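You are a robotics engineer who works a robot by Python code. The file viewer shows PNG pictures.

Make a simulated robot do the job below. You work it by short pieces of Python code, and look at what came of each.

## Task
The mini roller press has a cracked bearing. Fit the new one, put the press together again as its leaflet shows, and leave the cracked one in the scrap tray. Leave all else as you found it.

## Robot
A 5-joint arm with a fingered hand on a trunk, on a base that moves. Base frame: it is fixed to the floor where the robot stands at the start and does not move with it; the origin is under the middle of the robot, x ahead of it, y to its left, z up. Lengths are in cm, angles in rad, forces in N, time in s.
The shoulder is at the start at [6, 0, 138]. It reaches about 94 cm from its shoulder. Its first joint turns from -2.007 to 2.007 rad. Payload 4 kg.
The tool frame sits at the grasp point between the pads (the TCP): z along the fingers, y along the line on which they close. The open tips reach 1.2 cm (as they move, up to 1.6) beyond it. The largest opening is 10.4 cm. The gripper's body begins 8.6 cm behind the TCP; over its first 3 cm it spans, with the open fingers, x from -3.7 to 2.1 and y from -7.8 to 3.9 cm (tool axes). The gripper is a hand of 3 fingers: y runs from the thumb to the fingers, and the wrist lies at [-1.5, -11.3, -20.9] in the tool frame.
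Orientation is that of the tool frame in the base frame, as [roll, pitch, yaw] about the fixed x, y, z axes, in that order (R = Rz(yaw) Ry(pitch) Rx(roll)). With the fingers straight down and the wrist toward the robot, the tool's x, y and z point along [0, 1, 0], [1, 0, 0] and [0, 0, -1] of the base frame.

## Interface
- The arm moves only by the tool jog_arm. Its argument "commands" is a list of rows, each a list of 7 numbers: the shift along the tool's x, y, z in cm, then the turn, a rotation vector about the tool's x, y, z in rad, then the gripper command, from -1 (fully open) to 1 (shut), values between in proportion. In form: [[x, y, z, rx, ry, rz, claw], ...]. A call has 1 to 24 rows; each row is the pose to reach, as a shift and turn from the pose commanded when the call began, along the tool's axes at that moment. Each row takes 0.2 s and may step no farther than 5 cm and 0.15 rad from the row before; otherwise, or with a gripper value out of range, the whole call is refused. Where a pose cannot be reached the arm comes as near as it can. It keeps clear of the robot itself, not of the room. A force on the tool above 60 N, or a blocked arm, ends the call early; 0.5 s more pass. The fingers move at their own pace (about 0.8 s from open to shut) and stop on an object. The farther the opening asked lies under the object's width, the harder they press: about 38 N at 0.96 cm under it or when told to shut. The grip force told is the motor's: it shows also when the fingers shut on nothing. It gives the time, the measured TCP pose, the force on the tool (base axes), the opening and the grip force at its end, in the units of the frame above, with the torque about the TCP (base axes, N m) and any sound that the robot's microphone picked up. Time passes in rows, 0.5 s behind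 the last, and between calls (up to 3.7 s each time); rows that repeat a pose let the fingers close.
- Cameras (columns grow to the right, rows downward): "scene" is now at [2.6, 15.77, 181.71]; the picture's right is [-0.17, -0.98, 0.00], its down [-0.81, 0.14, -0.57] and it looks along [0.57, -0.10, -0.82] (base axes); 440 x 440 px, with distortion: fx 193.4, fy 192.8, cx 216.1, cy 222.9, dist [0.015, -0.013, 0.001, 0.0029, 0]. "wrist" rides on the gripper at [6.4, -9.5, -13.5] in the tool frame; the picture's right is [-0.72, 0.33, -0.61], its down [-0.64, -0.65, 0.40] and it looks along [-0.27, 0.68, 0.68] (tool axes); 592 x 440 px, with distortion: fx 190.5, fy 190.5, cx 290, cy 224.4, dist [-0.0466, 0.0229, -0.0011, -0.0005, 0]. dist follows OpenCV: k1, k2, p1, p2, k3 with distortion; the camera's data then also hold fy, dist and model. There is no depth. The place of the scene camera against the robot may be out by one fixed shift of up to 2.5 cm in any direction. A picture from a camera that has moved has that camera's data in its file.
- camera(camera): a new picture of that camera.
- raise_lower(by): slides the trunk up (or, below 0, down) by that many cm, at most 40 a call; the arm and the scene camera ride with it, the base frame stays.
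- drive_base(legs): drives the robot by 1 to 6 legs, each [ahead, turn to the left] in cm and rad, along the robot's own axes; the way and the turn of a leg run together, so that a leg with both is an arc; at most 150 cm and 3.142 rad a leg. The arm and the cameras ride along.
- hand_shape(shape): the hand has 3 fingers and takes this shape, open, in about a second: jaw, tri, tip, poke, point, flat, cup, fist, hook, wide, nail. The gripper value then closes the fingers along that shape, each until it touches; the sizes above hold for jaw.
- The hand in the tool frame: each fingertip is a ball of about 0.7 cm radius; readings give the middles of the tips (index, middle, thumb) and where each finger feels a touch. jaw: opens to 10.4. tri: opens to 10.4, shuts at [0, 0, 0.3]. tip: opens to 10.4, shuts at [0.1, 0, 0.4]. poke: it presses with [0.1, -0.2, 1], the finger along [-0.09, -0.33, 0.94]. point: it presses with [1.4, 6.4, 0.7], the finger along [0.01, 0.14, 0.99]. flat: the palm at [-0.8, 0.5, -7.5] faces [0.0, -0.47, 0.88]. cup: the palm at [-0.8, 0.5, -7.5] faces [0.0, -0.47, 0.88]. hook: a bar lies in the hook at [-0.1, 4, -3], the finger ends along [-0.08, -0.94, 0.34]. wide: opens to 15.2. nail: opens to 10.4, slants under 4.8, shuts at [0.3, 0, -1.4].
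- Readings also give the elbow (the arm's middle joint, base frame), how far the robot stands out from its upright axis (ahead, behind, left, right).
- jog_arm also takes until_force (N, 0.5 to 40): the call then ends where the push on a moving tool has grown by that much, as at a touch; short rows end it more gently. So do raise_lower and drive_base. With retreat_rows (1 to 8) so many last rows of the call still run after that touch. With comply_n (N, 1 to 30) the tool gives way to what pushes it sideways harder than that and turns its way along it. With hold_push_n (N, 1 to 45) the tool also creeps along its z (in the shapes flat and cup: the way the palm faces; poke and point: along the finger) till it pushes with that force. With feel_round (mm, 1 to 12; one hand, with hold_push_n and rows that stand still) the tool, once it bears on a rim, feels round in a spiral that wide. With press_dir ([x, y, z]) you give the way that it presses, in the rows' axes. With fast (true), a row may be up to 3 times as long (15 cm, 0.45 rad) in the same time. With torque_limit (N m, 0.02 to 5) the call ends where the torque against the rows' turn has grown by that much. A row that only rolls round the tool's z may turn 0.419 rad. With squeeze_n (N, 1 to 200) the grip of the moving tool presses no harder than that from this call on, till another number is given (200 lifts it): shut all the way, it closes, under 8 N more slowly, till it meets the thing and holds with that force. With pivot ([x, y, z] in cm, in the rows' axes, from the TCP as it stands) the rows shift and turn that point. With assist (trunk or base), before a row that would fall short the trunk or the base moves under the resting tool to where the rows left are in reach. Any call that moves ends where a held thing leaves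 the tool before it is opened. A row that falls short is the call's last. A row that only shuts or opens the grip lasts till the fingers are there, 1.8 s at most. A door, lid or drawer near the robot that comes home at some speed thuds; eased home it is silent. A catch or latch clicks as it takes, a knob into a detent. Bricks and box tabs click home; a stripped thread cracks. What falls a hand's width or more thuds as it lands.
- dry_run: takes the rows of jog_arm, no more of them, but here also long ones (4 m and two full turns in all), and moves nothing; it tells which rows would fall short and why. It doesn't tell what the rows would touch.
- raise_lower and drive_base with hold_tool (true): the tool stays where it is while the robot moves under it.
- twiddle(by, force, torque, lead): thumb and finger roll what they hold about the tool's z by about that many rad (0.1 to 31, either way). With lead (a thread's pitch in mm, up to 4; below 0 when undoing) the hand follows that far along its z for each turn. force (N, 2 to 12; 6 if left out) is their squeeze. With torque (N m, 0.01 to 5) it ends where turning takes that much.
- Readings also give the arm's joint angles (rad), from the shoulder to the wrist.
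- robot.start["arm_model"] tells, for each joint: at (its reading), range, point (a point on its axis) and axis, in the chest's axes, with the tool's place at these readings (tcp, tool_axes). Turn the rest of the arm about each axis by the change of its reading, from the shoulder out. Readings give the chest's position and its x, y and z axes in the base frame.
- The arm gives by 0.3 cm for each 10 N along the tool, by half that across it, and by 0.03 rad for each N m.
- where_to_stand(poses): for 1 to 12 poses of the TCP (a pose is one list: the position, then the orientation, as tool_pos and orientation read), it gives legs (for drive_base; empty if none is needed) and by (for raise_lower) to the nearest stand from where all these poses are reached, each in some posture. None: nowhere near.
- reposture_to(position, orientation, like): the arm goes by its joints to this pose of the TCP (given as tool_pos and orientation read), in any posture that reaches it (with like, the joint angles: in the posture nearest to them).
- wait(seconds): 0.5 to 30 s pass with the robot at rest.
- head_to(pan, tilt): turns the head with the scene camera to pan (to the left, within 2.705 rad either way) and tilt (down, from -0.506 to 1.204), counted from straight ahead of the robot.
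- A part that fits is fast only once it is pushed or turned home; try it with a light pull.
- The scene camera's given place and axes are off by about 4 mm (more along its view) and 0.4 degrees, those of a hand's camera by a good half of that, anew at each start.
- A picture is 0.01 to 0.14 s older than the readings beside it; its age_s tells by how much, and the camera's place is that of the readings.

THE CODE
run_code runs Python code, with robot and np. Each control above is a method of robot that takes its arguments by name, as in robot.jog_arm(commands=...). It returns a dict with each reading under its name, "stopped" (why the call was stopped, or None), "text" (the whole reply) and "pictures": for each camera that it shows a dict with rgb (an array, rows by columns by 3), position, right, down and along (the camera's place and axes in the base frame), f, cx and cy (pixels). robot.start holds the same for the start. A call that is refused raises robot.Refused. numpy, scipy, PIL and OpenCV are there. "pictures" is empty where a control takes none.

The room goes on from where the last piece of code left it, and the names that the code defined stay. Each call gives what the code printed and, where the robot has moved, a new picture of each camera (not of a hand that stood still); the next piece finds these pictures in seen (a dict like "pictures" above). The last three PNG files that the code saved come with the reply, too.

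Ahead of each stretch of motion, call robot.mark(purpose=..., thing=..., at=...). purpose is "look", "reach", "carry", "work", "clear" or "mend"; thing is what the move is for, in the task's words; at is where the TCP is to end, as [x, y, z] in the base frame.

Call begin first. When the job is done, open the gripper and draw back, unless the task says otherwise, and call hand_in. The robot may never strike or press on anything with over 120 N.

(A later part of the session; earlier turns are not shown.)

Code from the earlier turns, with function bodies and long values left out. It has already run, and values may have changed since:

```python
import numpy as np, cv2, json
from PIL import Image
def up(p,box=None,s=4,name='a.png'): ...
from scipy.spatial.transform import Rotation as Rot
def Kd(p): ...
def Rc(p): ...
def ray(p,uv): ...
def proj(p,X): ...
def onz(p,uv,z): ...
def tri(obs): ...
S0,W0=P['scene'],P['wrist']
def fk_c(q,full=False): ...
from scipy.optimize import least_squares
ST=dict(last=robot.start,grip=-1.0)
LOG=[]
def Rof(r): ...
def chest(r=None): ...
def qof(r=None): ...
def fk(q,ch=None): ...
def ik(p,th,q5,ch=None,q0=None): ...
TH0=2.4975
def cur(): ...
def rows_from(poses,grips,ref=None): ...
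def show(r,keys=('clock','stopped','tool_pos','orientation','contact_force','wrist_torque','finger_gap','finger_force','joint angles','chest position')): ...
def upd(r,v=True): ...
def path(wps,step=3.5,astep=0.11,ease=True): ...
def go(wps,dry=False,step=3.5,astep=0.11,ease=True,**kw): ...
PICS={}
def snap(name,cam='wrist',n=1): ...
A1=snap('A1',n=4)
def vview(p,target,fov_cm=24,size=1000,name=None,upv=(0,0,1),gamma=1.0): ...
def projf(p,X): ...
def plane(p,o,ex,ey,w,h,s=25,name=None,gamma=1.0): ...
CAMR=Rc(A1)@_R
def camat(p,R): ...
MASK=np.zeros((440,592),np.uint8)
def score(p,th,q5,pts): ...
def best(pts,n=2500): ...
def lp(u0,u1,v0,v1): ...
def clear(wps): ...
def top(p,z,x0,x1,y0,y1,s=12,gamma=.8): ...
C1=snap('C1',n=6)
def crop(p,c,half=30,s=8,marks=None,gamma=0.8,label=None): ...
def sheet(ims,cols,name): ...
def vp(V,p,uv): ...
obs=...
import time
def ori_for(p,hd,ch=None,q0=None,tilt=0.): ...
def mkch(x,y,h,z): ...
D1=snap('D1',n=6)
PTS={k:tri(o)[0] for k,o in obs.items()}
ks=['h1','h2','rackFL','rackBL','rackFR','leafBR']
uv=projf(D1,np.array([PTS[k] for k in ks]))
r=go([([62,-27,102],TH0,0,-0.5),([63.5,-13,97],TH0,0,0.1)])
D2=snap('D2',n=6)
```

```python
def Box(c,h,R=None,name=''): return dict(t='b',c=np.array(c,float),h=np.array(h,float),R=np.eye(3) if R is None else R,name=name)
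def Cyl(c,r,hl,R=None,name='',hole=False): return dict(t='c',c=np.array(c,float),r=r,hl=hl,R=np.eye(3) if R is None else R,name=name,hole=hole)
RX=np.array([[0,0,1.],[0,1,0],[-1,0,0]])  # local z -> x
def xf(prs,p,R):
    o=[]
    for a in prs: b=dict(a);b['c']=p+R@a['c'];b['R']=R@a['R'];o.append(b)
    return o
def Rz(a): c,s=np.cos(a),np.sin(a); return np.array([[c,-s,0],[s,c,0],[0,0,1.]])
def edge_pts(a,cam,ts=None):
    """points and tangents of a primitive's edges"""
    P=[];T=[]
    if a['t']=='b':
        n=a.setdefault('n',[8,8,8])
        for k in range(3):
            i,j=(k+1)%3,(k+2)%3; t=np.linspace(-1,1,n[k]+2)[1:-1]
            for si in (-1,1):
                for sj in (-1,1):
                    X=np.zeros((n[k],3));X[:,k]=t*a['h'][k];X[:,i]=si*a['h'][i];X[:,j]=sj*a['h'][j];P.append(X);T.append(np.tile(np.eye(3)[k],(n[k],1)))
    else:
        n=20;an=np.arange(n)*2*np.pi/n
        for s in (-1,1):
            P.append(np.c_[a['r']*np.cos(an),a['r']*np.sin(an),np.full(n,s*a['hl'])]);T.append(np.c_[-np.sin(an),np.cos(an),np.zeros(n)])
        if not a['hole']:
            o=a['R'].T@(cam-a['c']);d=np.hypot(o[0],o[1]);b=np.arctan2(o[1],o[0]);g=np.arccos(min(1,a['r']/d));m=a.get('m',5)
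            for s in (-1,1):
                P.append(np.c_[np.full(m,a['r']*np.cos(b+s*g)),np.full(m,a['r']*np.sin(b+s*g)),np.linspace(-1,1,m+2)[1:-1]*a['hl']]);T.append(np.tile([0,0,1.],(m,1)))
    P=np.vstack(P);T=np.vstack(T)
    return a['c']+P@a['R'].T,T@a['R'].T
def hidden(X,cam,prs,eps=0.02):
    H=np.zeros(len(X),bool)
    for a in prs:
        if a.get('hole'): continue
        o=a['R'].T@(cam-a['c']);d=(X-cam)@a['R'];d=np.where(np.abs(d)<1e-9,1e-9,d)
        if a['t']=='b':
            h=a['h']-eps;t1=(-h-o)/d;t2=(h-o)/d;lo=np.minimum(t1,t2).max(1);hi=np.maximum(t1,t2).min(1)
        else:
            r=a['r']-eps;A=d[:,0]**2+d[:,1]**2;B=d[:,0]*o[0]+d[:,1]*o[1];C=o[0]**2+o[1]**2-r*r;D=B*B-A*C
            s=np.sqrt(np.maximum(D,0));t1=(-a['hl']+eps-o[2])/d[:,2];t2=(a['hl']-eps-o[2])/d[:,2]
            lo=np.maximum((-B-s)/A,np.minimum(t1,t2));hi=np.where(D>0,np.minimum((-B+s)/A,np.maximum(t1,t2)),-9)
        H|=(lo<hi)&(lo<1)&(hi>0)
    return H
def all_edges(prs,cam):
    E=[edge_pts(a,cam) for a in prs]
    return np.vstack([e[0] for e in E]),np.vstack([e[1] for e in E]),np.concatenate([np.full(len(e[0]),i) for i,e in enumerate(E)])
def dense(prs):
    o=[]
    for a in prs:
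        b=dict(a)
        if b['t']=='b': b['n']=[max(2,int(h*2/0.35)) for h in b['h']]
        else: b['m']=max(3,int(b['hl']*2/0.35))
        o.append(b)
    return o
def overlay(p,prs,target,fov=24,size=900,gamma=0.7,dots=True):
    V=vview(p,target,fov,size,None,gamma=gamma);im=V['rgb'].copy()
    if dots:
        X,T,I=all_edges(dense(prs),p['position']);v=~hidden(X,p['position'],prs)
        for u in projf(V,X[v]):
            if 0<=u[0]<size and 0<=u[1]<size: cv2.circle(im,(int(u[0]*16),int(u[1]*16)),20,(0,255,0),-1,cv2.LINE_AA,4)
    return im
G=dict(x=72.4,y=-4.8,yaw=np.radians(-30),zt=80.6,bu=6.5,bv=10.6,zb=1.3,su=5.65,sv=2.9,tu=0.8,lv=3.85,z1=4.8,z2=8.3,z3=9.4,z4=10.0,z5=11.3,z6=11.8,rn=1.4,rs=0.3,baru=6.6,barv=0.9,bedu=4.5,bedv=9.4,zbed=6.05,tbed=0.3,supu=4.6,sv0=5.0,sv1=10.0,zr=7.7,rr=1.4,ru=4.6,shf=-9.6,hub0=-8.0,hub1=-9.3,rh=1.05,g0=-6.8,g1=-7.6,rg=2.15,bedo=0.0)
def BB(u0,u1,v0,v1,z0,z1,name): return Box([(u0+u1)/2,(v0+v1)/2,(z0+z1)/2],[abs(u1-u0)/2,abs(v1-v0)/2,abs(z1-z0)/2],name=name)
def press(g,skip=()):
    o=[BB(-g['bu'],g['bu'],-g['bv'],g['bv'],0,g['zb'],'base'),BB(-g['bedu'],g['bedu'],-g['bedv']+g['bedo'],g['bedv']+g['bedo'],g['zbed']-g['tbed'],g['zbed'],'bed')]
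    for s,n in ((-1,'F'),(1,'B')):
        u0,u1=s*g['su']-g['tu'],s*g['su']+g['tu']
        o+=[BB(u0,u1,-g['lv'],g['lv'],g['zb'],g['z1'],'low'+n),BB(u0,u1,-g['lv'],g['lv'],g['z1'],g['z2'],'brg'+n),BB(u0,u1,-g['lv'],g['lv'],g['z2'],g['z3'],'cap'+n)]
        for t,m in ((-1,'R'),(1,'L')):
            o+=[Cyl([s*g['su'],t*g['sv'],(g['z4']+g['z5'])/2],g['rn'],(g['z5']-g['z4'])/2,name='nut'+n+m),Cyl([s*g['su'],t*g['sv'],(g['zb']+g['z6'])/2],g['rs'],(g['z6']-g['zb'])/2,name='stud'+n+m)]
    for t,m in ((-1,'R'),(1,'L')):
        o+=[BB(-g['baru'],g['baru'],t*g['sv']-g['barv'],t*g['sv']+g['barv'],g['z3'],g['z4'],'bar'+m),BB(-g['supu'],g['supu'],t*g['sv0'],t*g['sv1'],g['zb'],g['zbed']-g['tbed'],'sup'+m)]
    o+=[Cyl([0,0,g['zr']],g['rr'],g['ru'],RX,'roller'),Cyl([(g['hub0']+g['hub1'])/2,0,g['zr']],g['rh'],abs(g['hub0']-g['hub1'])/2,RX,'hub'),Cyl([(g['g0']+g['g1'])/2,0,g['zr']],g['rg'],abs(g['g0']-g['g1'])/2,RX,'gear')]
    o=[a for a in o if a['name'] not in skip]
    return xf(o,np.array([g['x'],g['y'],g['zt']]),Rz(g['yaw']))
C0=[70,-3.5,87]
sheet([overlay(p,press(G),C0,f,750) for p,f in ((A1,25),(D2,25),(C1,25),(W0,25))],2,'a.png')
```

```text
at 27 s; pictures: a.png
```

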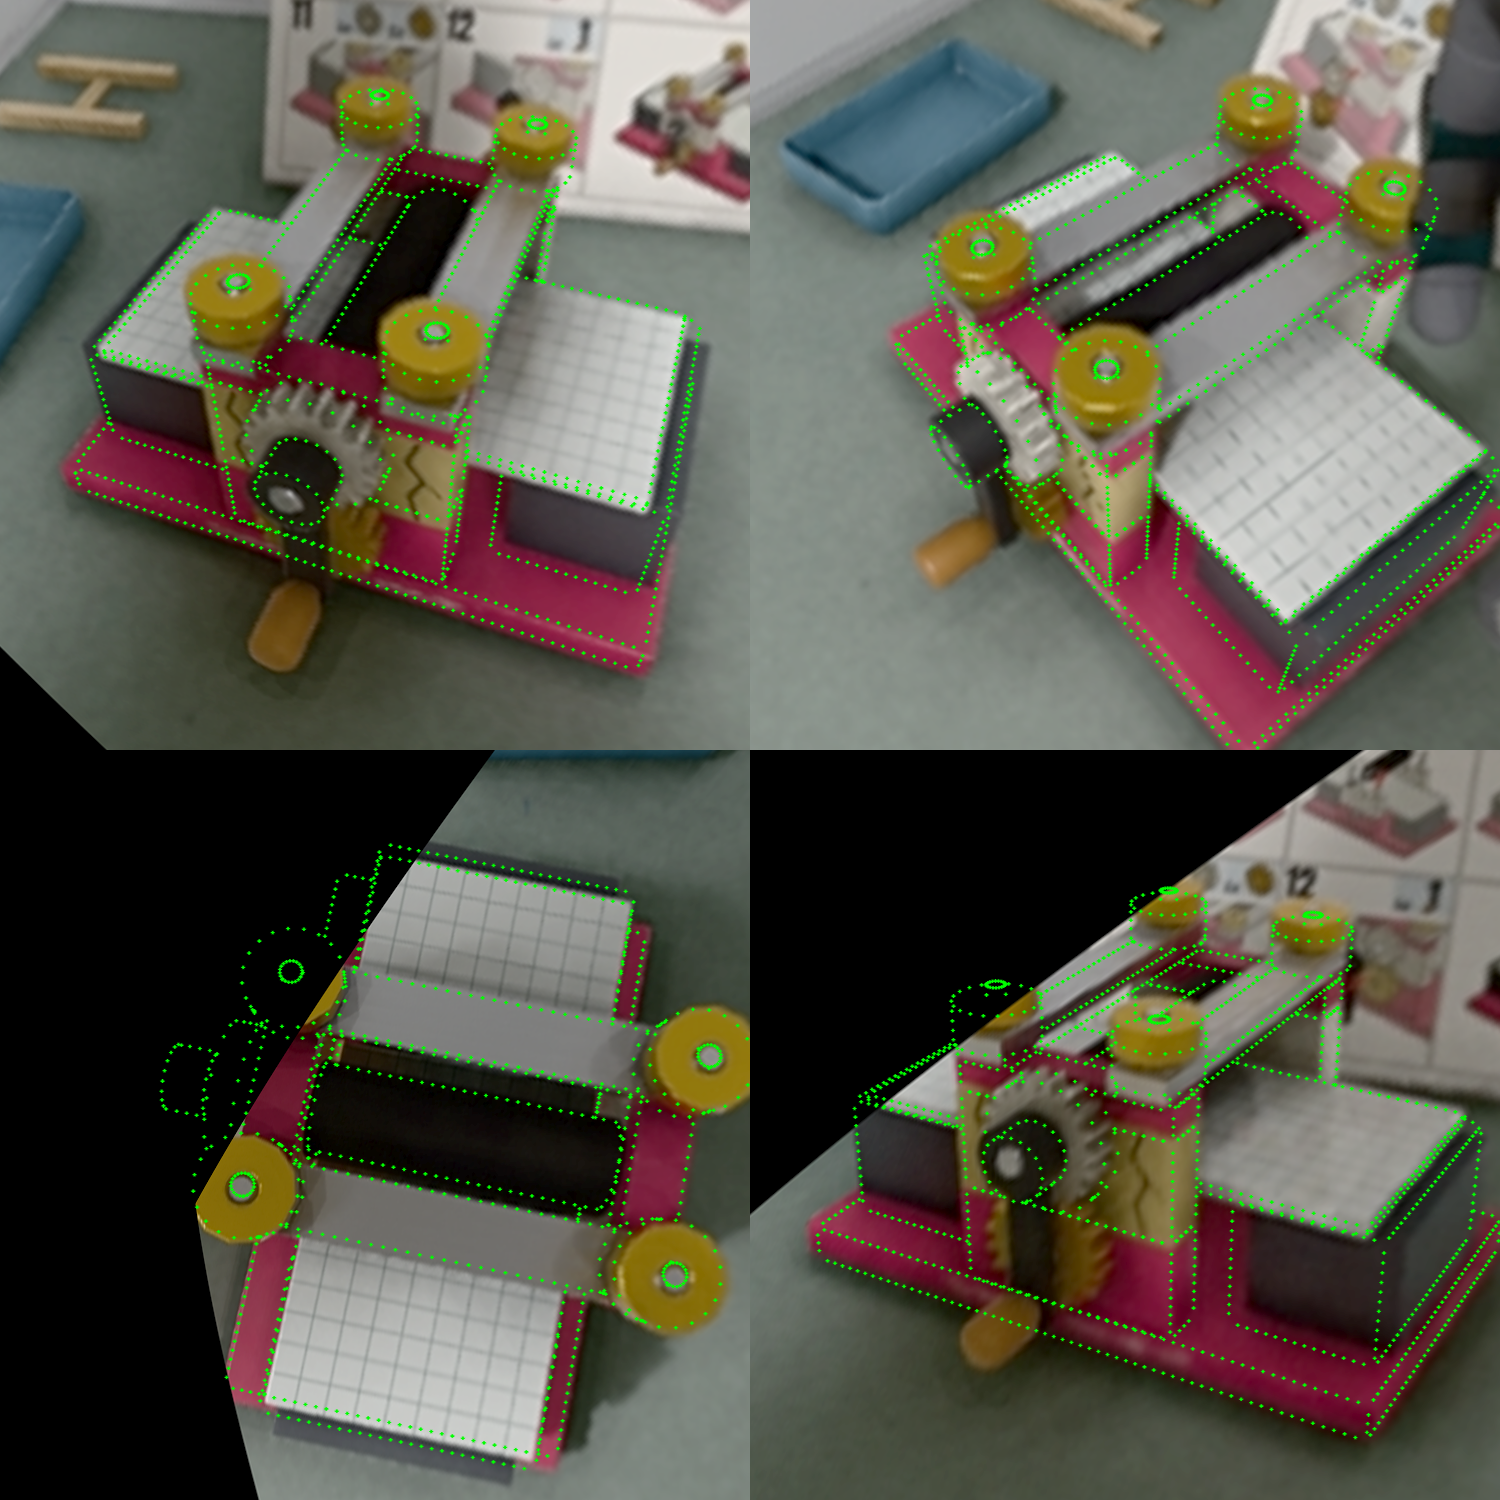

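```python
from scipy.ndimage import map_coordinates, gaussian_filter
for k in ('A1','B1','C1','C2','D1','D2'):
    p=PICS[k];t,R=p['tool'];print(k,R.T@(p['position']-t),Rot.from_matrix((Rc(p)@R)@CAMR.T).as_rotvec()*1000)
def adj(p,d):
    """camera moved by d (cm, rad; camera axes)"""
    C=Rc(p);u,_,vt=np.linalg.svd(C);C=u@vt;q=dict(p);q['position']=np.array(p['position'])+C.T@d[:3];C=Rot.from_rotvec(d[3:]).as_matrix().T@C
    q['right'],q['down'],q['along']=C;return q
def lum(p):
    if '_f' not in p: p['_f']=[gaussian_filter(255*(p['rgb'][...,c]/255.)**0.7,0.5) for c in range(3)]
    return p['_f']
HM=np.zeros((440,592),np.uint8)
cv2.fillPoly(HM,[np.array([(336,192),(352,174),(420,185),(520,218),(592,205),(592,440),(505,440),(462,370),(380,282),(318,318),(292,305),(292,280),(303,255),(320,232)])],1)
def handmask(p):
    m=HM.copy();tips=p.get('tips')
    if tips is None: return m|MASK
    c=camat(np.zeros(3),np.eye(3));uv=projf(c,np.array(tips,float))
    cv2.line(m,tuple(uv[0].astype(int)),(345,200),1,22);cv2.line(m,tuple(uv[0].astype(int)),tuple((uv[0]+[14,-18]).astype(int)),1,22);cv2.line(m,tuple(uv[2].astype(int)),(305,295),1,28)
    return m
def measure(p,cam,prs,rad=2.0,use=None,thr=5):
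    X,T,I=all_edges(prs,cam['position']);v=~hidden(X,cam['position'],prs)&((X-cam['position'])@cam['along']>2)
    if use is not None: v&=np.array([use(a['name']) for a in prs])[I]
    uv=projf(cam,X);t=projf(cam,X+T*0.02)-uv;tl=np.linalg.norm(t,axis=1);t/=tl[:,None]+1e-9;n=np.c_[-t[:,1],t[:,0]]
    v&=(uv[:,0]>4)&(uv[:,0]<587)&(uv[:,1]>4)&(uv[:,1]<435)
    ii=np.clip(uv,0,[591,439]).astype(int);v&=handmask(p)[ii[:,1],ii[:,0]]==0
    idx=np.where(v)[0];s=np.arange(-rad-1,rad+1.01,0.25);F=lum(p)
    prof=0
    for w in (-0.8,0,0.8):
        Q=uv[idx,None]+n[idx,None]*s[None,:,None]+t[idx,None]*w
        prof=prof+np.stack([map_coordinates(f,[Q[...,1],Q[...,0]],order=3,prefilter=False,mode='nearest') for f in F],-1)/3
    g=np.linalg.norm(prof[:,4:]-prof[:,:-4],axis=2);sg=s[2:-2]
    pk=np.zeros_like(g,bool);pk[:,1:-1]=(g[:,1:-1]>=g[:,:-2])&(g[:,1:-1]>g[:,2:])
    sc=g*pk*np.exp(-(sg/(rad*0.9))**2);j=np.clip(sc.argmax(1),1,len(sg)-2);r=np.arange(len(idx))
    a,b,c=g[r,j-1],g[r,j],g[r,j+1];off=sg[j]+0.25*0.5*(a-c)/(a-2*b+c-1e-9)
    ok=pk[r,j]&(b>thr);idx=idx[ok]
    return idx,uv[idx]+n[idx]*off[ok,None],n[idx],np.minimum(1,b[ok]/18),I[idx]
def newb(g):
    o=[BB(-g['tu'],g['tu'],-g['lv'],g['lv'],0,g['z2']-g['z1'],'new')]
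    for t in (-1,1): o.append(Cyl([0,t*g['sv'],(g['z2']-g['z1'])/2],g['rhole'],(g['z2']-g['z1'])/2,name='newhole',hole=True))
    return xf(o,np.array([g['nx'],g['ny'],g['zt']]),Rz(g['nyaw']))
def rack(g): return xf([BB(-g['ra'],g['ra'],-g['rb'],g['rb'],0,0.15,'rack')],np.array([g['rx'],g['ry'],g['zt']]),Rz(g['ryaw']))
G.update(nx=52.86,ny=-31.6,nyaw=np.radians(31.9-90),rhole=0.43,rx=63.45,ry=-40.25,ryaw=np.radians(-20),ra=4.5,rb=7.55)
G.update(sv0=5.5,sv1=10.35,z4=10.15,z5=11.6,z6=11.75,zb=1.0,bu=6.7,bv=10.8,hub1=-9.5)
MD=np.zeros(6)
def bundle(views,g,free,md,rads=(2.5,2,1.5,1.2),sig=(0.05,0.0015),use=None,mount=True,verbose=True):
    """views: list of (picture, model function)"""
    g=dict(g);x=np.r_[[g[k] for k in free],md,np.zeros(6*len(views))];nf=len(free);x0=x.copy()
    def un(x):
        h=dict(g);h.update(zip(free,x[:nf]));return h,[adj(p,x[nf:nf+6]+x[nf+6+6*i:nf+12+6*i]) for i,(p,_) in enumerate(views)]
    pri=np.r_[np.full(nf,1.0),([.25]*3+[.004]*3) if mount else [1e-4]*6,([sig[0]]*3+[sig[1]]*3)*len(views)]
    xp=x0.copy()
    if mount: xp[nf:nf+6]=0
    for rad in rads:
        h,cams=un(x);Ms=[measure(p,c,m(h),rad,use) for (p,m),c in zip(views,cams)]
        def res(x):
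            h,cams=un(x);o=[]
            for (p,m),c,(idx,q,n,w,_) in zip(views,cams,Ms):
                X=all_edges(m(h),c['position'])[0][idx];o.append(((projf(c,X)-q)*n).sum(1)*w)
            return np.concatenate(o)
        for it in range(2):
            r=res(x);J=np.array([(res(x+1e-4*e)-r)/1e-4 for e in np.eye(len(x))]).T
            dx=np.zeros(len(x))
            for k in range(5):
                W=1/(1+((r+J@dx)/0.5)**2)/0.6**2
                Hs=J.T@(J*W[:,None])+np.diag(1/pri**2);dx=np.linalg.solve(Hs,-J.T@(W*r)-(x-xp)/pri**2)
            x=x+dx
    r=res(x);sd=np.sqrt(np.diag(np.linalg.inv(Hs)));h,cams=un(x)
    if verbose:
        print('n',len(r),'med',np.median(np.abs(r)).round(3),{k:(round(float(x[i]),3),round(float(sd[i]),3)) for i,k in enumerate(free)})
        if mount: print('mount',x[nf:nf+3],x[nf+3:nf+6]*1000,'sd',sd[nf:nf+3],sd[nf+3:nf+6]*1000)
        print('per view',(x[nf+6:].reshape(-1,6)*[1,1,1,1000,1000,1000]).round(2))
    return h,x[nf:nf+6],cams
D2['tips']=ST['last']['fingertips']
full=lambda g: press(g)+newb(g)+rack(g)
VIEWS=[(PICS[k],full) for k in ('W0','A1','C1','C2','D1','D2')]
FREE=[k for k in G if k not in ('shf','rg','g0','g1','tbed','rs')]
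t=time.time()
G1,MD1,cams=bundle(VIEWS,G,FREE,MD,rads=(3,2.5,2,1.5,1.2),use=lambda n:n not in('gear',) and not n.startswith('stud'))
print(time.time()-t)
sheet([overlay(cams[i],press(G1),C0,22,750) for i in (1,5,2,0)],2,'a.png')
```

```text
A1 [  6.46  -9.51 -13.65] [-0.  0. -0.]
B1 [  6.23  -9.52 -13.36] [-0.9   1.43 -0.03]
C1 [  6.5   -9.57 -13.7 ] [ 0.51 -1.82  1.09]
C2 [  6.43  -9.51 -13.6 ] [-0.04 -1.07 -1.9 ]
D1 [  6.41  -9.44 -13.87] [ 0.37 -0.39 -1.02]
D2 [  6.41  -9.44 -13.6 ] [ 1.29  0.37 -3.21]
n 2748 med 0.258 {'x': (72.375, 0.078), 'y': (-4.772, 0.086), 'yaw': (-0.526, 0.002), 'zt': (80.069, 0.134), 'bu': (6.466, 0.018), 'bv': (10.959, 0.022), 'zb': (1.081, 0.038), 'su': (5.589, 0.01), 'sv': (2.889, 0.006), 'tu': (0.797, 0.005), 'lv': (3.988, 0.008), 'z1': (4.722, 0.032), 'z2': (8.529, 0.034), 'z3': (9.675, 0.032), 'z4': (10.485, 0.032), 'z5': (11.887, 0.032), 'z6': (11.75, 1.0), 'rn': (1.36, 0.005), 'baru': (6.766, 0.016), 'barv': (1.001, 0.007), 'bedu': (4.44, 0.014), 'bedv': (9.601, 0.02), 'zbed': (5.98, 0.034), 'supu': (4.404, 0.02), 'sv0': (5.478, 0.024), 'sv1': (10.54, 0.02), 'zr': (7.911, 0.034), 'rr': (1.537, 0.017), 'ru': (4.671, 0.013), 'hub0': (-7.833, 0.025), 'hub1': (-9.231, 0.022), 'rh': (1.134, 0.01), 'bedo': (0.062, 0.014), 'nx': (52.812, 0.081), 'ny': (-31.565, 0.089), 'nyaw': (-1.017, 0.003), 'rhole': (0.432, 0.008), 'rx': (63.356, 0.093), 'ry': (-40.161, 0.101), 'ryaw': (-0.336, 0.002), 'ra': (4.487, 0.014), 'rb': (7.414, 0.017)}
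mount [-0.26  0.04  0.34] [-6.26 -2.14 -2.24] sd [0.1  0.08 0.1 ] [1.32 1.07 1.1 ]
per view [[ 0.05 -0.02 -0.08  0.47  1.27  0.38]
 [ 0.09 -0.01  0.02 -2.64 -0.19 -0.08]
 [-0.1  -0.01  0.07  2.07 -1.68  0.89]
 [-0.04  0.    0.02 -1.68  0.61  0.73]
 [-0.02  0.02  0.01  0.48 -0.71 -1.6 ]
 [ 0.01  0.01 -0.03  0.41  0.4  -0.64]]
70.2808313369751
at 27 s; pictures: a.png
```

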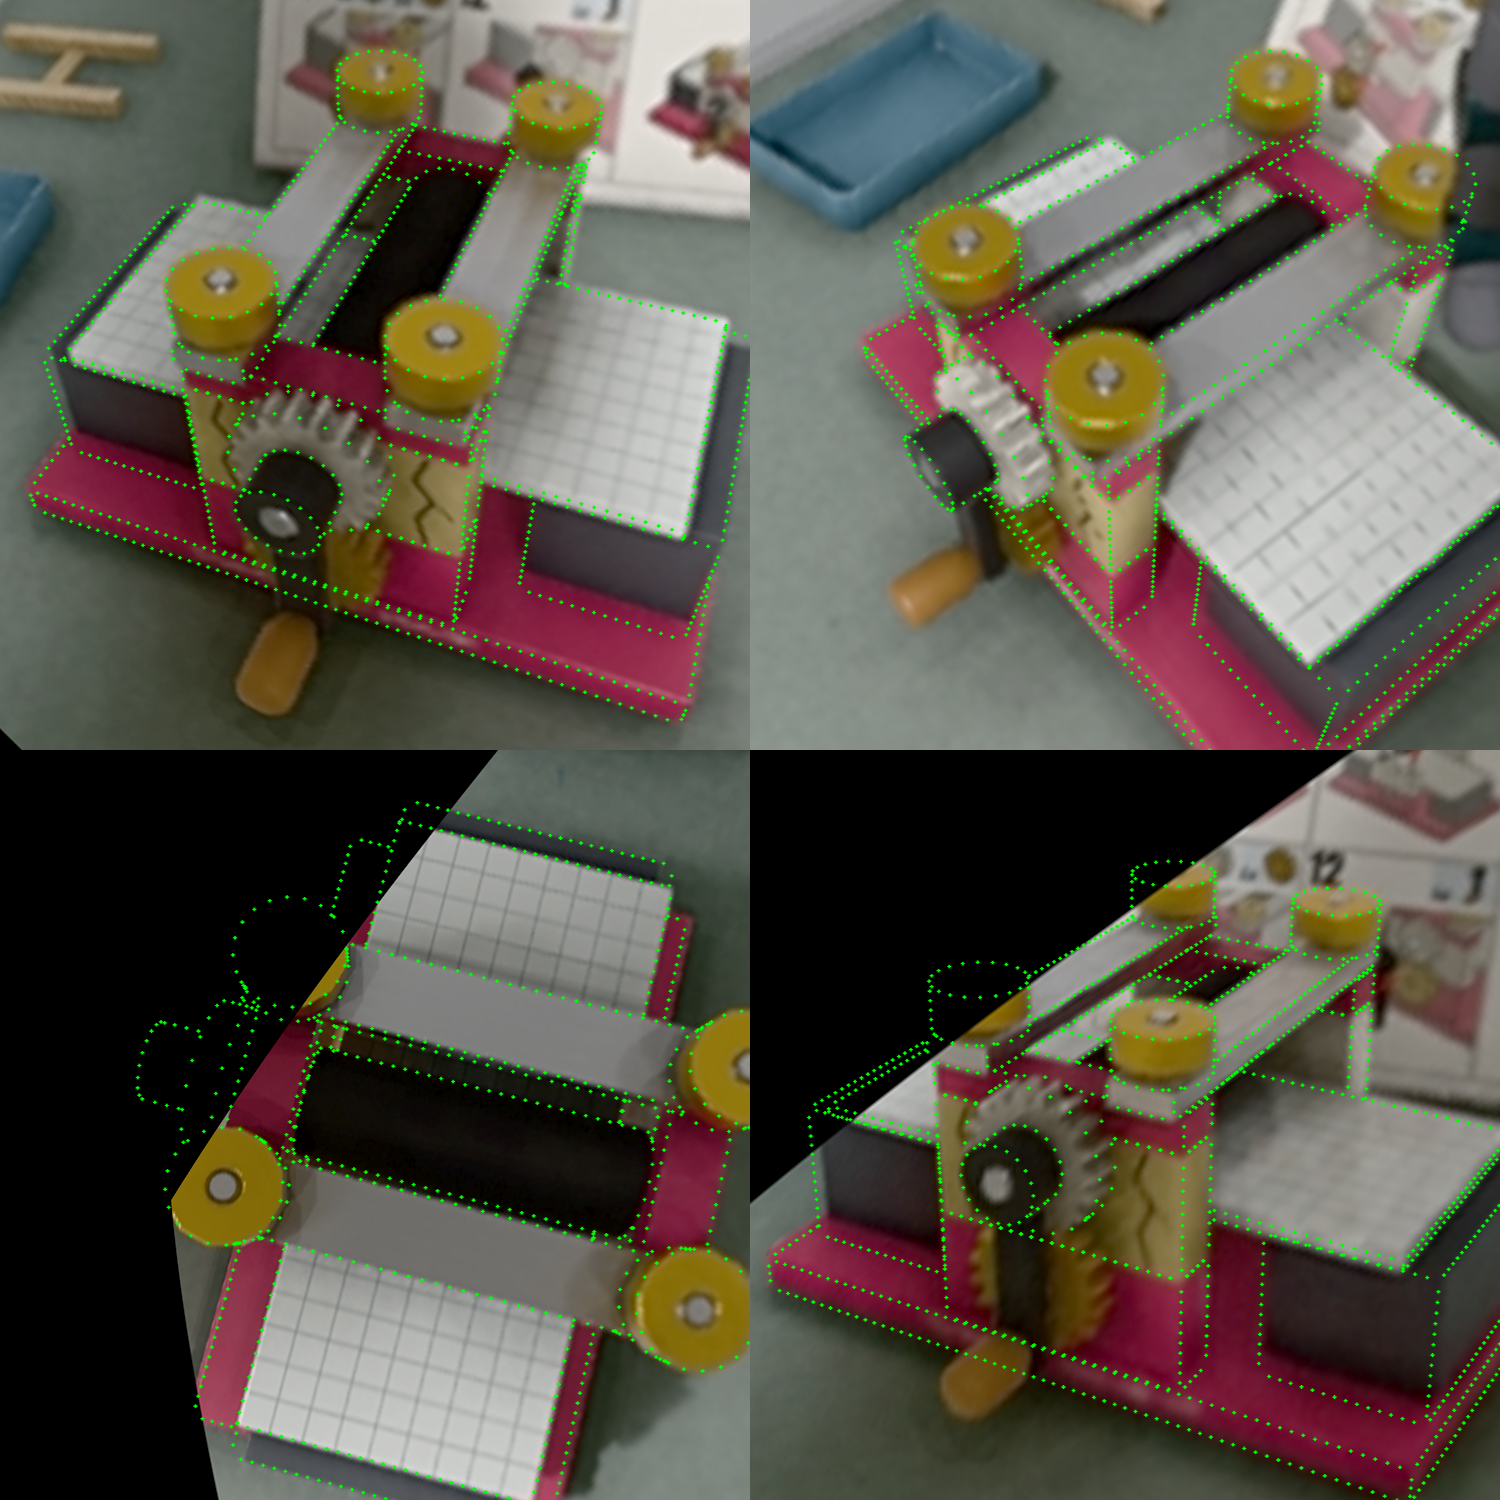

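```python
G=dict(G1);MD=MD1.copy();G['z6']=G['z5']+0.1
# nominal mount as mean over the pictures
_ks=('A1','B1','C1','C2','D1','D2')
CAMP=np.mean([PICS[k]['tool'][1].T@(PICS[k]['position']-PICS[k]['tool'][0]) for k in _ks],0)
CAMR=Rot.from_matrix([Rc(PICS[k])@PICS[k]['tool'][1] for k in _ks]).mean().as_matrix()
print(CAMP,CAMR)
def ball(cam,c,r=0.7):
    d=c-cam['position'];d/=np.linalg.norm(d);a=np.cross(d,[0.3,0.2,1]);a/=np.linalg.norm(a);b=np.cross(d,a)
    return projf(cam,np.array([c+r*(a*np.cos(t)+b*np.sin(t)) for t in np.arange(16)*np.pi/8]))
c0=camat(np.zeros(3),np.eye(3));c1=adj(c0,MD)
ims=[]
for p,tips in ((D2,D2['tips']),(D1,[[0.67,5.74,0.31],[-1.1,5.89,0.3],[0.0,-5.96,0.29]])):
  for c in (c0,c1):
    for i in (0,2):
        t=np.array(tips[i]);ims.append(crop(p,projf(c0,t)[0],18,10,ball(c,t),gamma=0.55))
sheet(ims,4,'a.png')
```

```text
[  6.41  -9.5  -13.63] [[-0.72  0.33 -0.61]
 [-0.64 -0.65  0.4 ]
 [-0.27  0.68  0.68]]
at 27 s; pictures: a.png
```

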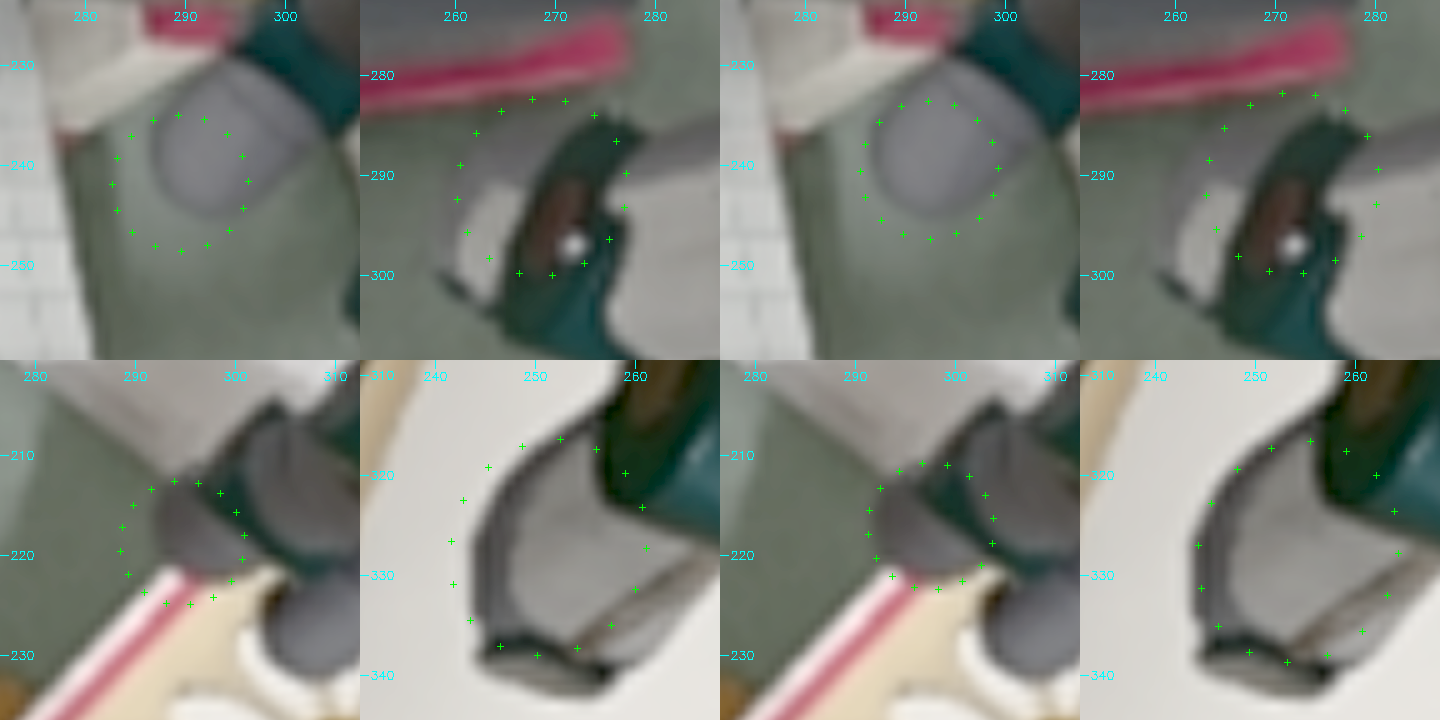

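```python
_c=[l for l in LOG if abs(l['chest position'][0]-9.06)<0.3]
CH=[np.mean([l['chest position'] for l in _c],0),Rot.from_matrix([chest(l)[1] for l in _c]).mean().as_matrix()]
_chest0=chest
def chest(r=None):
    if r is not None: return _chest0(r)
    c=np.array(ST['last']['chest position'],float)
    if np.linalg.norm(c-CH[0])>0.15: CH[0],CH[1]=_chest0(ST['last'])
    return CH[0],CH[1]
def toX(p,R):
    """nearest (p,th,q5) of a tool pose"""
    q=qof();f=lambda x: Rot.from_matrix(fk(ik(p,x[0],x[1],q0=q)[0])[1].T@R).as_rotvec()
    return np.r_[p,least_squares(f,[q[1]+q[2]+q[3],q[4]]).x]
def poseX(X,q0=None):
    q,ok=ik(X[:3],X[3],X[4],q0=qof() if q0 is None else q0); return fk(q)
def readX():
    r=ST['last'];return toX(np.array(r['tool_pos'],float),Rof(r))
ST['X']=readX()
def cur(): X=ST['X'];return X[:3].copy(),X[3],X[4]
def PP(u,v,z): return np.array([G['x'],G['y'],G['zt']])+Rz(G['yaw'])@np.array([u,v,z],float)
def toP(p): return Rz(G['yaw']).T@(np.array(p,float)-[G['x'],G['y'],G['zt']])
def brief(r):
    print('t',r['clock'],'stop',r['stopped'],'| uvz',toP(r['tool_pos']),'F',r['contact_force'],'T',r['wrist_torque'],'gap',r['finger_gap'],'grip',r['finger_force'],'tips',r['fingertips'][0],r['fingertips'][2])
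    extra={k:v for k,v in r.items() if k not in BASEK}
    if extra: print('   ',extra)
BASEK=set(robot.start.keys())|{'text','pictures'}
def run(Xs,gs,**kw):
    """send rows through the states Xs"""
    Xs=[np.array(x,float) for x in Xs];nc=int(np.ceil(len(Xs)/24));m=int(np.ceil(len(Xs)/nc))
    q=qof();poses=[]
    for x in Xs:
        q,ok=ik(x[:3],x[3],x[4],q0=q)
        if not ok: raise ValueError(f'unreachable {x} {q}')
        poses.append(fk(q))
    for i in range(0,len(Xs),m):
        r=upd(robot.jog_arm(commands=rows_from(poses[i:i+m],gs[i:i+m],poseX(ST['X'])),**kw),False);j=min(i+m,len(Xs))-1;ST['grip']=float(gs[j])
        if r['stopped'] or any(k in kw for k in ('hold_push_n','comply_n')): ST['X']=readX();break
        d=readX()-Xs[j];ST['X']=Xs[j]+(d if np.linalg.norm(d[:3])>0.6 else d*min(0.4,0.02*np.linalg.norm(Xs[j][:3]-Xs[i][:3])))
    brief(r);return r
def plan(wps,step=3.5,astep=0.11,ease=True,rnd=0):
    X=[np.r_[ST['X'],ST['grip']]]
    for w in wps: X.append(np.r_[w[0],w[1],w[2],w[3] if len(w)>3 else X[-1][5]])
    X=np.array(X);d=np.diff(X,axis=0);stp=np.broadcast_to(step,len(d))
    L=np.maximum(np.linalg.norm(d[:,:3],axis=1)/stp,np.linalg.norm(d[:,3:5],axis=1)/astep)+1e-6
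    s=np.r_[0,np.cumsum(L)];n=max(1,int(np.ceil(s[-1]*(1.15 if ease else 1))));t=np.linspace(0,1,n+1)[1:]
    if ease and n>3: t=0.7*t+0.3*(0.5-0.5*np.cos(np.pi*t))
    return np.array([np.interp(t*s[-1],s,X[:,k]) for k in range(6)]).T
def go(wps,step=3.5,astep=0.11,ease=True,**kw):
    Y=plan(wps,step,astep,ease);return run(Y[:,:5],Y[:,5],**kw)
def snap(name,cam='wrist',n=3):
    ps=[robot.camera(camera=cam)['pictures'][cam] for _ in range(n)]
    p=dict(ps[-1]);p['rgb']=np.mean([a['rgb'].astype(float) for a in ps],0).round().astype(np.uint8)
    p['tool']=(np.array(ST['last']['tool_pos']),Rof(ST['last']));p['tips']=ST['last']['fingertips'];p['X']=ST['X'].copy();p['skip']=set(SKIP);PICS[name]=p;return p
SKIP=set()
def scene_model(g,skip=None): return press(g,SKIP if skip is None else skip)
USE=lambda n:n not in('gear',) and not n.startswith('stud')
def fitcam(p,prs,c0,sig=(0.25,0.003),rads=(3,2,1.5,1.2),use=USE):
    x=np.zeros(6);pri=np.array([sig[0]]*3+[sig[1]]*3);prs=dense(prs)
    for a in prs:
        if a['t']=='b': a['n']=[max(2,n//2) for n in a['n']]
    for rad in rads:
        c=adj(c0,x);idx,q,n,w,I=measure(p,c,prs,rad,use);X=all_edges(prs,c['position'])[0][idx]
        res=lambda x:((projf(adj(c0,x),X)-q)*n).sum(1)*w
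        for it in range(4):
            r=res(x);J=np.array([(res(x+1e-4*e)-r)/1e-4 for e in np.eye(6)]).T;W=1/(1+(r/0.5)**2)/0.6**2
            Hs=J.T@(J*W[:,None])+np.diag(1/pri**2);x=x+np.linalg.solve(Hs,-J.T@(W*r)-x/pri**2)
    return adj(c0,x),x,len(r),np.median(np.abs(res(x)))
def cam2tool(c):
    m=adj(camat(np.zeros(3),np.eye(3)),MD);R=Rc(c).T@Rc(m);return c['position']-R@m['position'],R
def locate(name,extra=(),set=True,n=3):
    p=snap(name,n=n);c,x,k,med=fitcam(p,scene_model(G)+list(extra),adj(p,MD));p['cam']=c;t,R=cam2tool(c);p['loc']=(t,R);X=toX(t,R)
    print('locate n',k,'med %.2f'%med,'uvz',toP(t),'vs plan',Rz(G['yaw']).T@(t-ST['X'][:3]),(X-ST['X'])[3:]*1000,'vs reading',Rz(G['yaw']).T@(t-p['tool'][0]),'cam corr',x[:3],x[3:]*1000)
    if set: ST['X']=X
    return p
def gfor(gap): return 1-2*gap/10.35*0.965-0.07*(1-gap/10.35)
def tcp_for(c,th,q5,off=(-0.02,-0.12,0.35)):
    """TCP that puts the middle of the two tips at c"""
    p=np.array(c,float)
    for _ in range(2): R=poseX(np.r_[p,th,q5])[1];p=np.array(c)-R@np.array(off)
    return p
NUT={n+m:(s*G['su'],t*G['sv']) for s,n in ((-1,'F'),(1,'B')) for t,m in ((-1,'R'),(1,'L'))}
ZN=(G['z4']+G['z5'])/2+0.08
p=tcp_for(PP(*NUT['FR'],ZN),TH0,0);print(p)
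robot.mark(purpose='reach',thing='front right thumb nut',at=list(map(float,p)))
r=go([(p+[0,-2,4],TH0,0),(p+[0,0,2.4],TH0,0)],step=2.5)
E1=locate('E1')
Image.fromarray(overlay(E1['cam'],scene_model(G),PP(-3,-2,10),16,900)).save('a.png')
```

```text
[66.19 -4.39 91.68]
t 28.4 stop None | uvz [-5.48 -2.94 14.1 ] F [0.6, 0.3, -0.6] T [0.0, 0.0, 0.01] gap 4.51 grip 0.1 tips [-0.02, 2.99, 0.44] [-0.04, -3.14, 0.33]
    {"joints allow a turn about the tool's z of": [0.0, 0.0]}
locate n 345 med 0.24 uvz [-5.5  -2.85 14.  ] vs plan [ 0.03 -0.05 -0.03] [ 1.9  -1.11] vs reading [-0.02  0.08 -0.1 ] cam corr [ 0.07 -0.04  0.06] [-0.04  1.35  0.45]
at 28 s; pictures: scene, wrist, a.png
```

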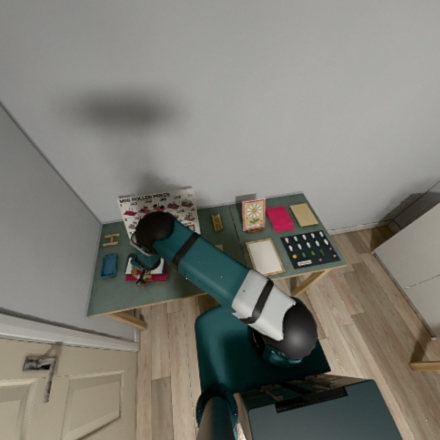

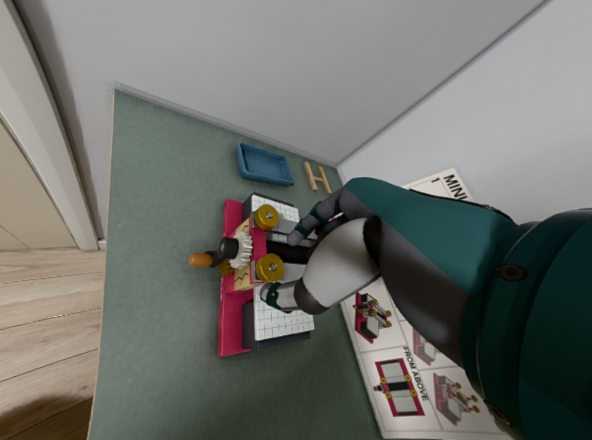

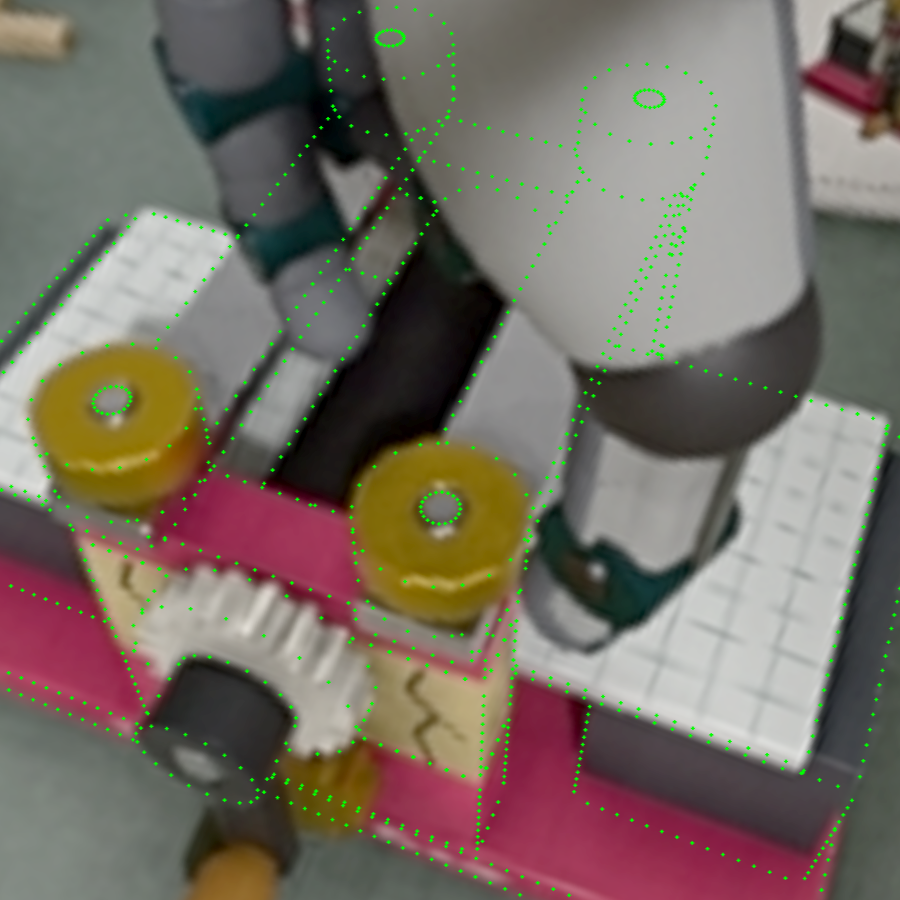

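```python
def grip(g=1.0,n=1,**kw):
    r=upd(robot.jog_arm(commands=[[0,0,0,0,0,0,g]]*n,**kw),False);ST['grip']=g;brief(r);return r
p=tcp_for(PP(*NUT['FR'],ZN),TH0,0,(-0.02,-0.08,0.35))
r=go([(p,TH0,0)],step=1.0)
r=grip(1.0,squeeze_n=8);print(r['text'])
robot.mark(purpose='work',thing='front right thumb nut',at=list(map(float,p+[0,0,.3])))
r=go([(p+[0,0,0.3],TH0,0)],step=0.08,until_force=3)
print(r['text'])
E2=locate('E2',set=False)
Image.fromarray(overlay(E2['cam'],scene_model(G),PP(-5,-2,10),12,900)).save('a.png')
```

```text
t 29.4 stop None | uvz [-5.48 -3.06 11.9 ] F [0.4, -0.1, 0.8] T [0.0, 0.03, 0.0] gap 4.51 grip 0.0 tips [-0.02, 2.99, 0.44] [-0.04, -3.14, 0.33]
    {"joints allow a turn about the tool's z of": [0.0, 0.0]}
t 30.9 stop None | uvz [-5.59 -3.   11.87] F [1.2, 0.9, -0.4] T [-0.01, 0.02, 0.01] gap 2.36 grip 8.4 tips [0.02, 1.76, 0.42] [0.06, -1.91, 0.27]
    {'mean force': [0.28, 0.39, 0.16], 'touch': [[-0.07, 1.42, 0.37], None, [0.15, -1.32, 0.28]], "joints allow a turn about the tool's z of": [0.0, 0.0]}
clock: 30.9
tool_pos: [66.04, -4.56, 91.94]
orientation: [3.139, 0.0, 2.047]
contact_force: [1.2, 0.9, -0.4]
mean force: [0.28, 0.39, 0.16]
wrist_torque: [-0.01, 0.02, 0.01]
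finger_gap: 2.36
finger_force: 8.4
shape: tip
fingertips: [[0.02, 1.76, 0.42], [-0.92, -0.42, -4.88], [0.06, -1.91, 0.27]]
touch: [[-0.07, 1.42, 0.37], -, [0.15, -1.32, 0.28]]
joint angles: [-0.838, 1.234, 0.0, 1.607, 0.0, -0.349, 0.0]
elbow: [44.28, -17.9, 145.44]
joints allow a turn about the tool's z of: [0.0, 0.0]
trunk travel left (down, up): [-89.3, 9.7]
robot x, y, heading: [9.26, -30.84, -0.364]
stands out: [48.6, 28.6, 48.9, 32.6]
chest position: [9.08, -30.8, 137.96]
chest axes: [[0.9357, -0.3527, -0.0003], [0.3527, 0.9357, -0.0005], [0.0004, 0.0004, 1.0]]
head pan, tilt: [-0.175, 0.958]
t 33.0 stop stopped in row 5: the force on the tool changed by as much as was asked; the commanded pose now lies on the row's line, as far along as the tool got | uvz [-5.55 -2.88 11.85] F [1.4, 0.0, -0.5] T [0.03, 0.01, -0.01] gap 2.0 grip 7.6 tips [0.02, 1.76, 0.42] [-0.09, -1.79, 0.35]
    {'touch': [[-0.1, 1.45, 0.35], None, [0.03, -1.26, 0.36]], "joints allow a turn about the tool's z of": [0.0, 0.0], 'stopped in row 5': "the force on the tool changed by as much as was asked; the commanded pose now lies on the row's line, as far along as the tool got"}
clock: 33.0
tool_pos: [66.13, -4.48, 91.92]
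orientation: [3.139, -0.001, 2.049]
contact_force: [1.4, 0.0, -0.5]
wrist_torque: [0.03, 0.01, -0.01]
finger_gap: 2.0
finger_force: 7.6
shape: tip
fingertips: [[0.02, 1.76, 0.42], [-0.84, -0.31, -5.87], [-0.09, -1.79, 0.35]]
touch: [[-0.1, 1.45, 0.35], -, [0.03, -1.26, 0.36]]
joint angles: [-0.84, 1.234, 0.0, 1.609, 0.0, -0.349, 0.002]
elbow: [44.11, -17.45, 145.75]
joints allow a turn about the tool's z of: [0.0, 0.0]
trunk travel left (down, up): [-89.3, 9.7]
robot x, y, heading: [9.26, -30.84, -0.364]
stands out: [48.5, 28.6, 49.0, 32.6]
chest position: [9.07, -30.83, 137.96]
chest axes: [[0.9357, -0.3528, -0.0003], [0.3528, 0.9357, -0.0003], [0.0004, 0.0002, 1.0]]
head pan, tilt: [-0.175, 0.958]
stopped in row 5: the force on the tool changed by as much as was asked; the commanded pose now lies on the row's line, as far along as the tool got
locate n 317 med 0.24 uvz [-5.62 -2.87 11.82] vs plan [-0.08  0.01 -0.03] [0.58 1.  ] vs reading [-0.08  0.01 -0.03] cam corr [-0.    0.03  0.06] [1.29 1.82 0.37]
at 35 s; pictures: scene, wrist, a.png
```

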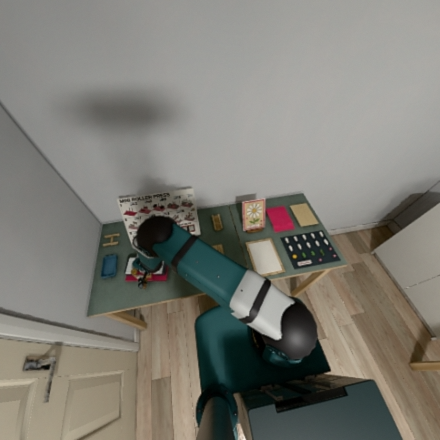

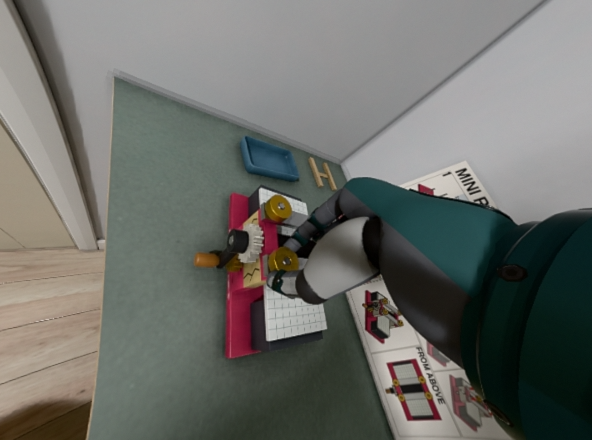

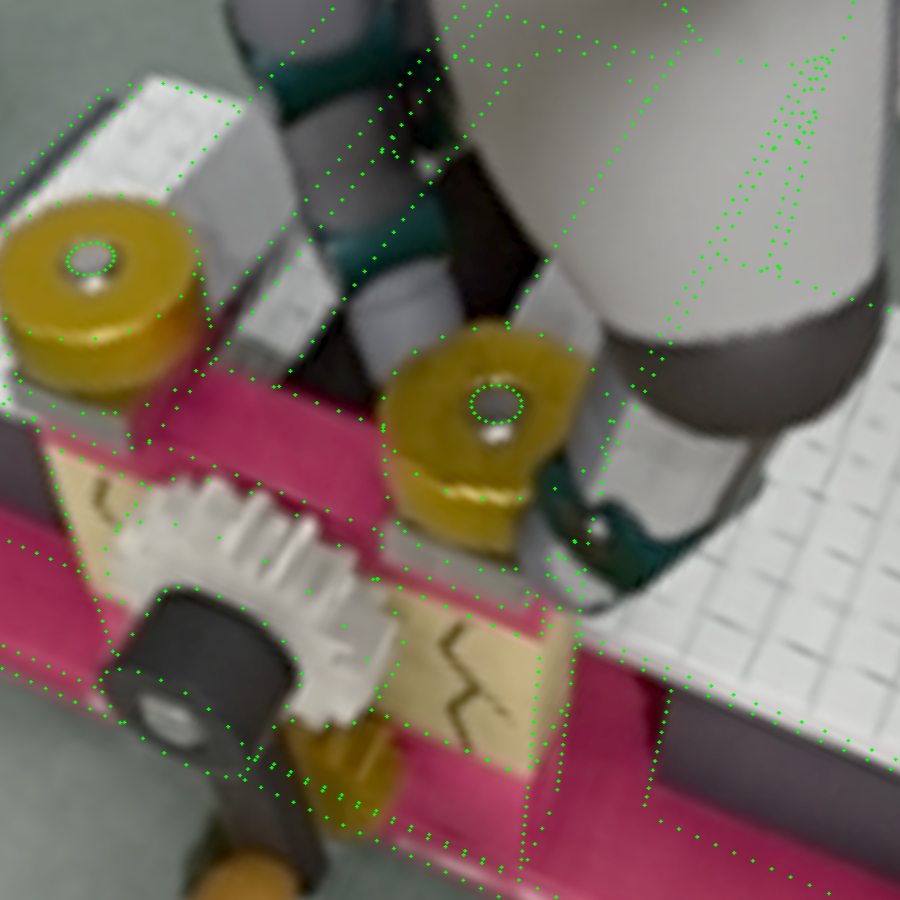

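```python
robot.mark(purpose='work',thing='front right thumb nut',at=list(map(float,p+[0,0,1.5])))
r=upd(robot.twiddle(by=-6.3,force=6,lead=-2),False);print(r['text']);ST['X']=readX()
E3=locate('E3',set=False)
Image.fromarray(overlay(E3['cam'],scene_model(G),PP(-5,-2,10),12,900)).save('a.png')
```

```text
clock: 37.8
tool_pos: [66.18, -4.48, 91.93]
orientation: [3.139, -0.001, 2.049]
contact_force: [0.0, 0.1, 0.2]
mean force: [1.39, 0.06, -0.13]
wrist_torque: [0.03, 0.0, -0.01]
finger_gap: 2.14
finger_force: 6.3
shape: tip
fingertips: [[0.02, 1.76, 0.42], [-0.84, -0.31, -5.87], [-0.1, -1.89, 0.26]]
touch: [[-0.13, 1.32, 0.31], -, [-0.11, -1.34, 0.27]]
joint angles: [-0.84, 1.234, 0.0, 1.607, 0.0, -0.347, 0.002]
elbow: [44.44, -17.87, 145.67]
trunk travel left (down, up): [-89.3, 9.7]
robot x, y, heading: [9.26, -30.84, -0.364]
stands out: [48.5, 28.6, 49.0, 32.6]
chest position: [9.07, -30.82, 137.96]
chest axes: [[0.9357, -0.3528, -0.0002], [0.3528, 0.9357, -0.0004], [0.0003, 0.0003, 1.0]]
head pan, tilt: [-0.175, 0.958]
fingers rolled: 0.0
strokes: 0
stopped: the wrist has no room to roll
locate n 308 med 0.27 uvz [-5.61 -2.88 11.87] vs plan [-0.11 -0.02  0.01] [-2.81  0.81] vs reading [-0.11 -0.02  0.01] cam corr [-0.03  0.09 -0.01] [4.24 3.59 0.5 ]
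at 38 s; pictures: scene, wrist, a.png
```

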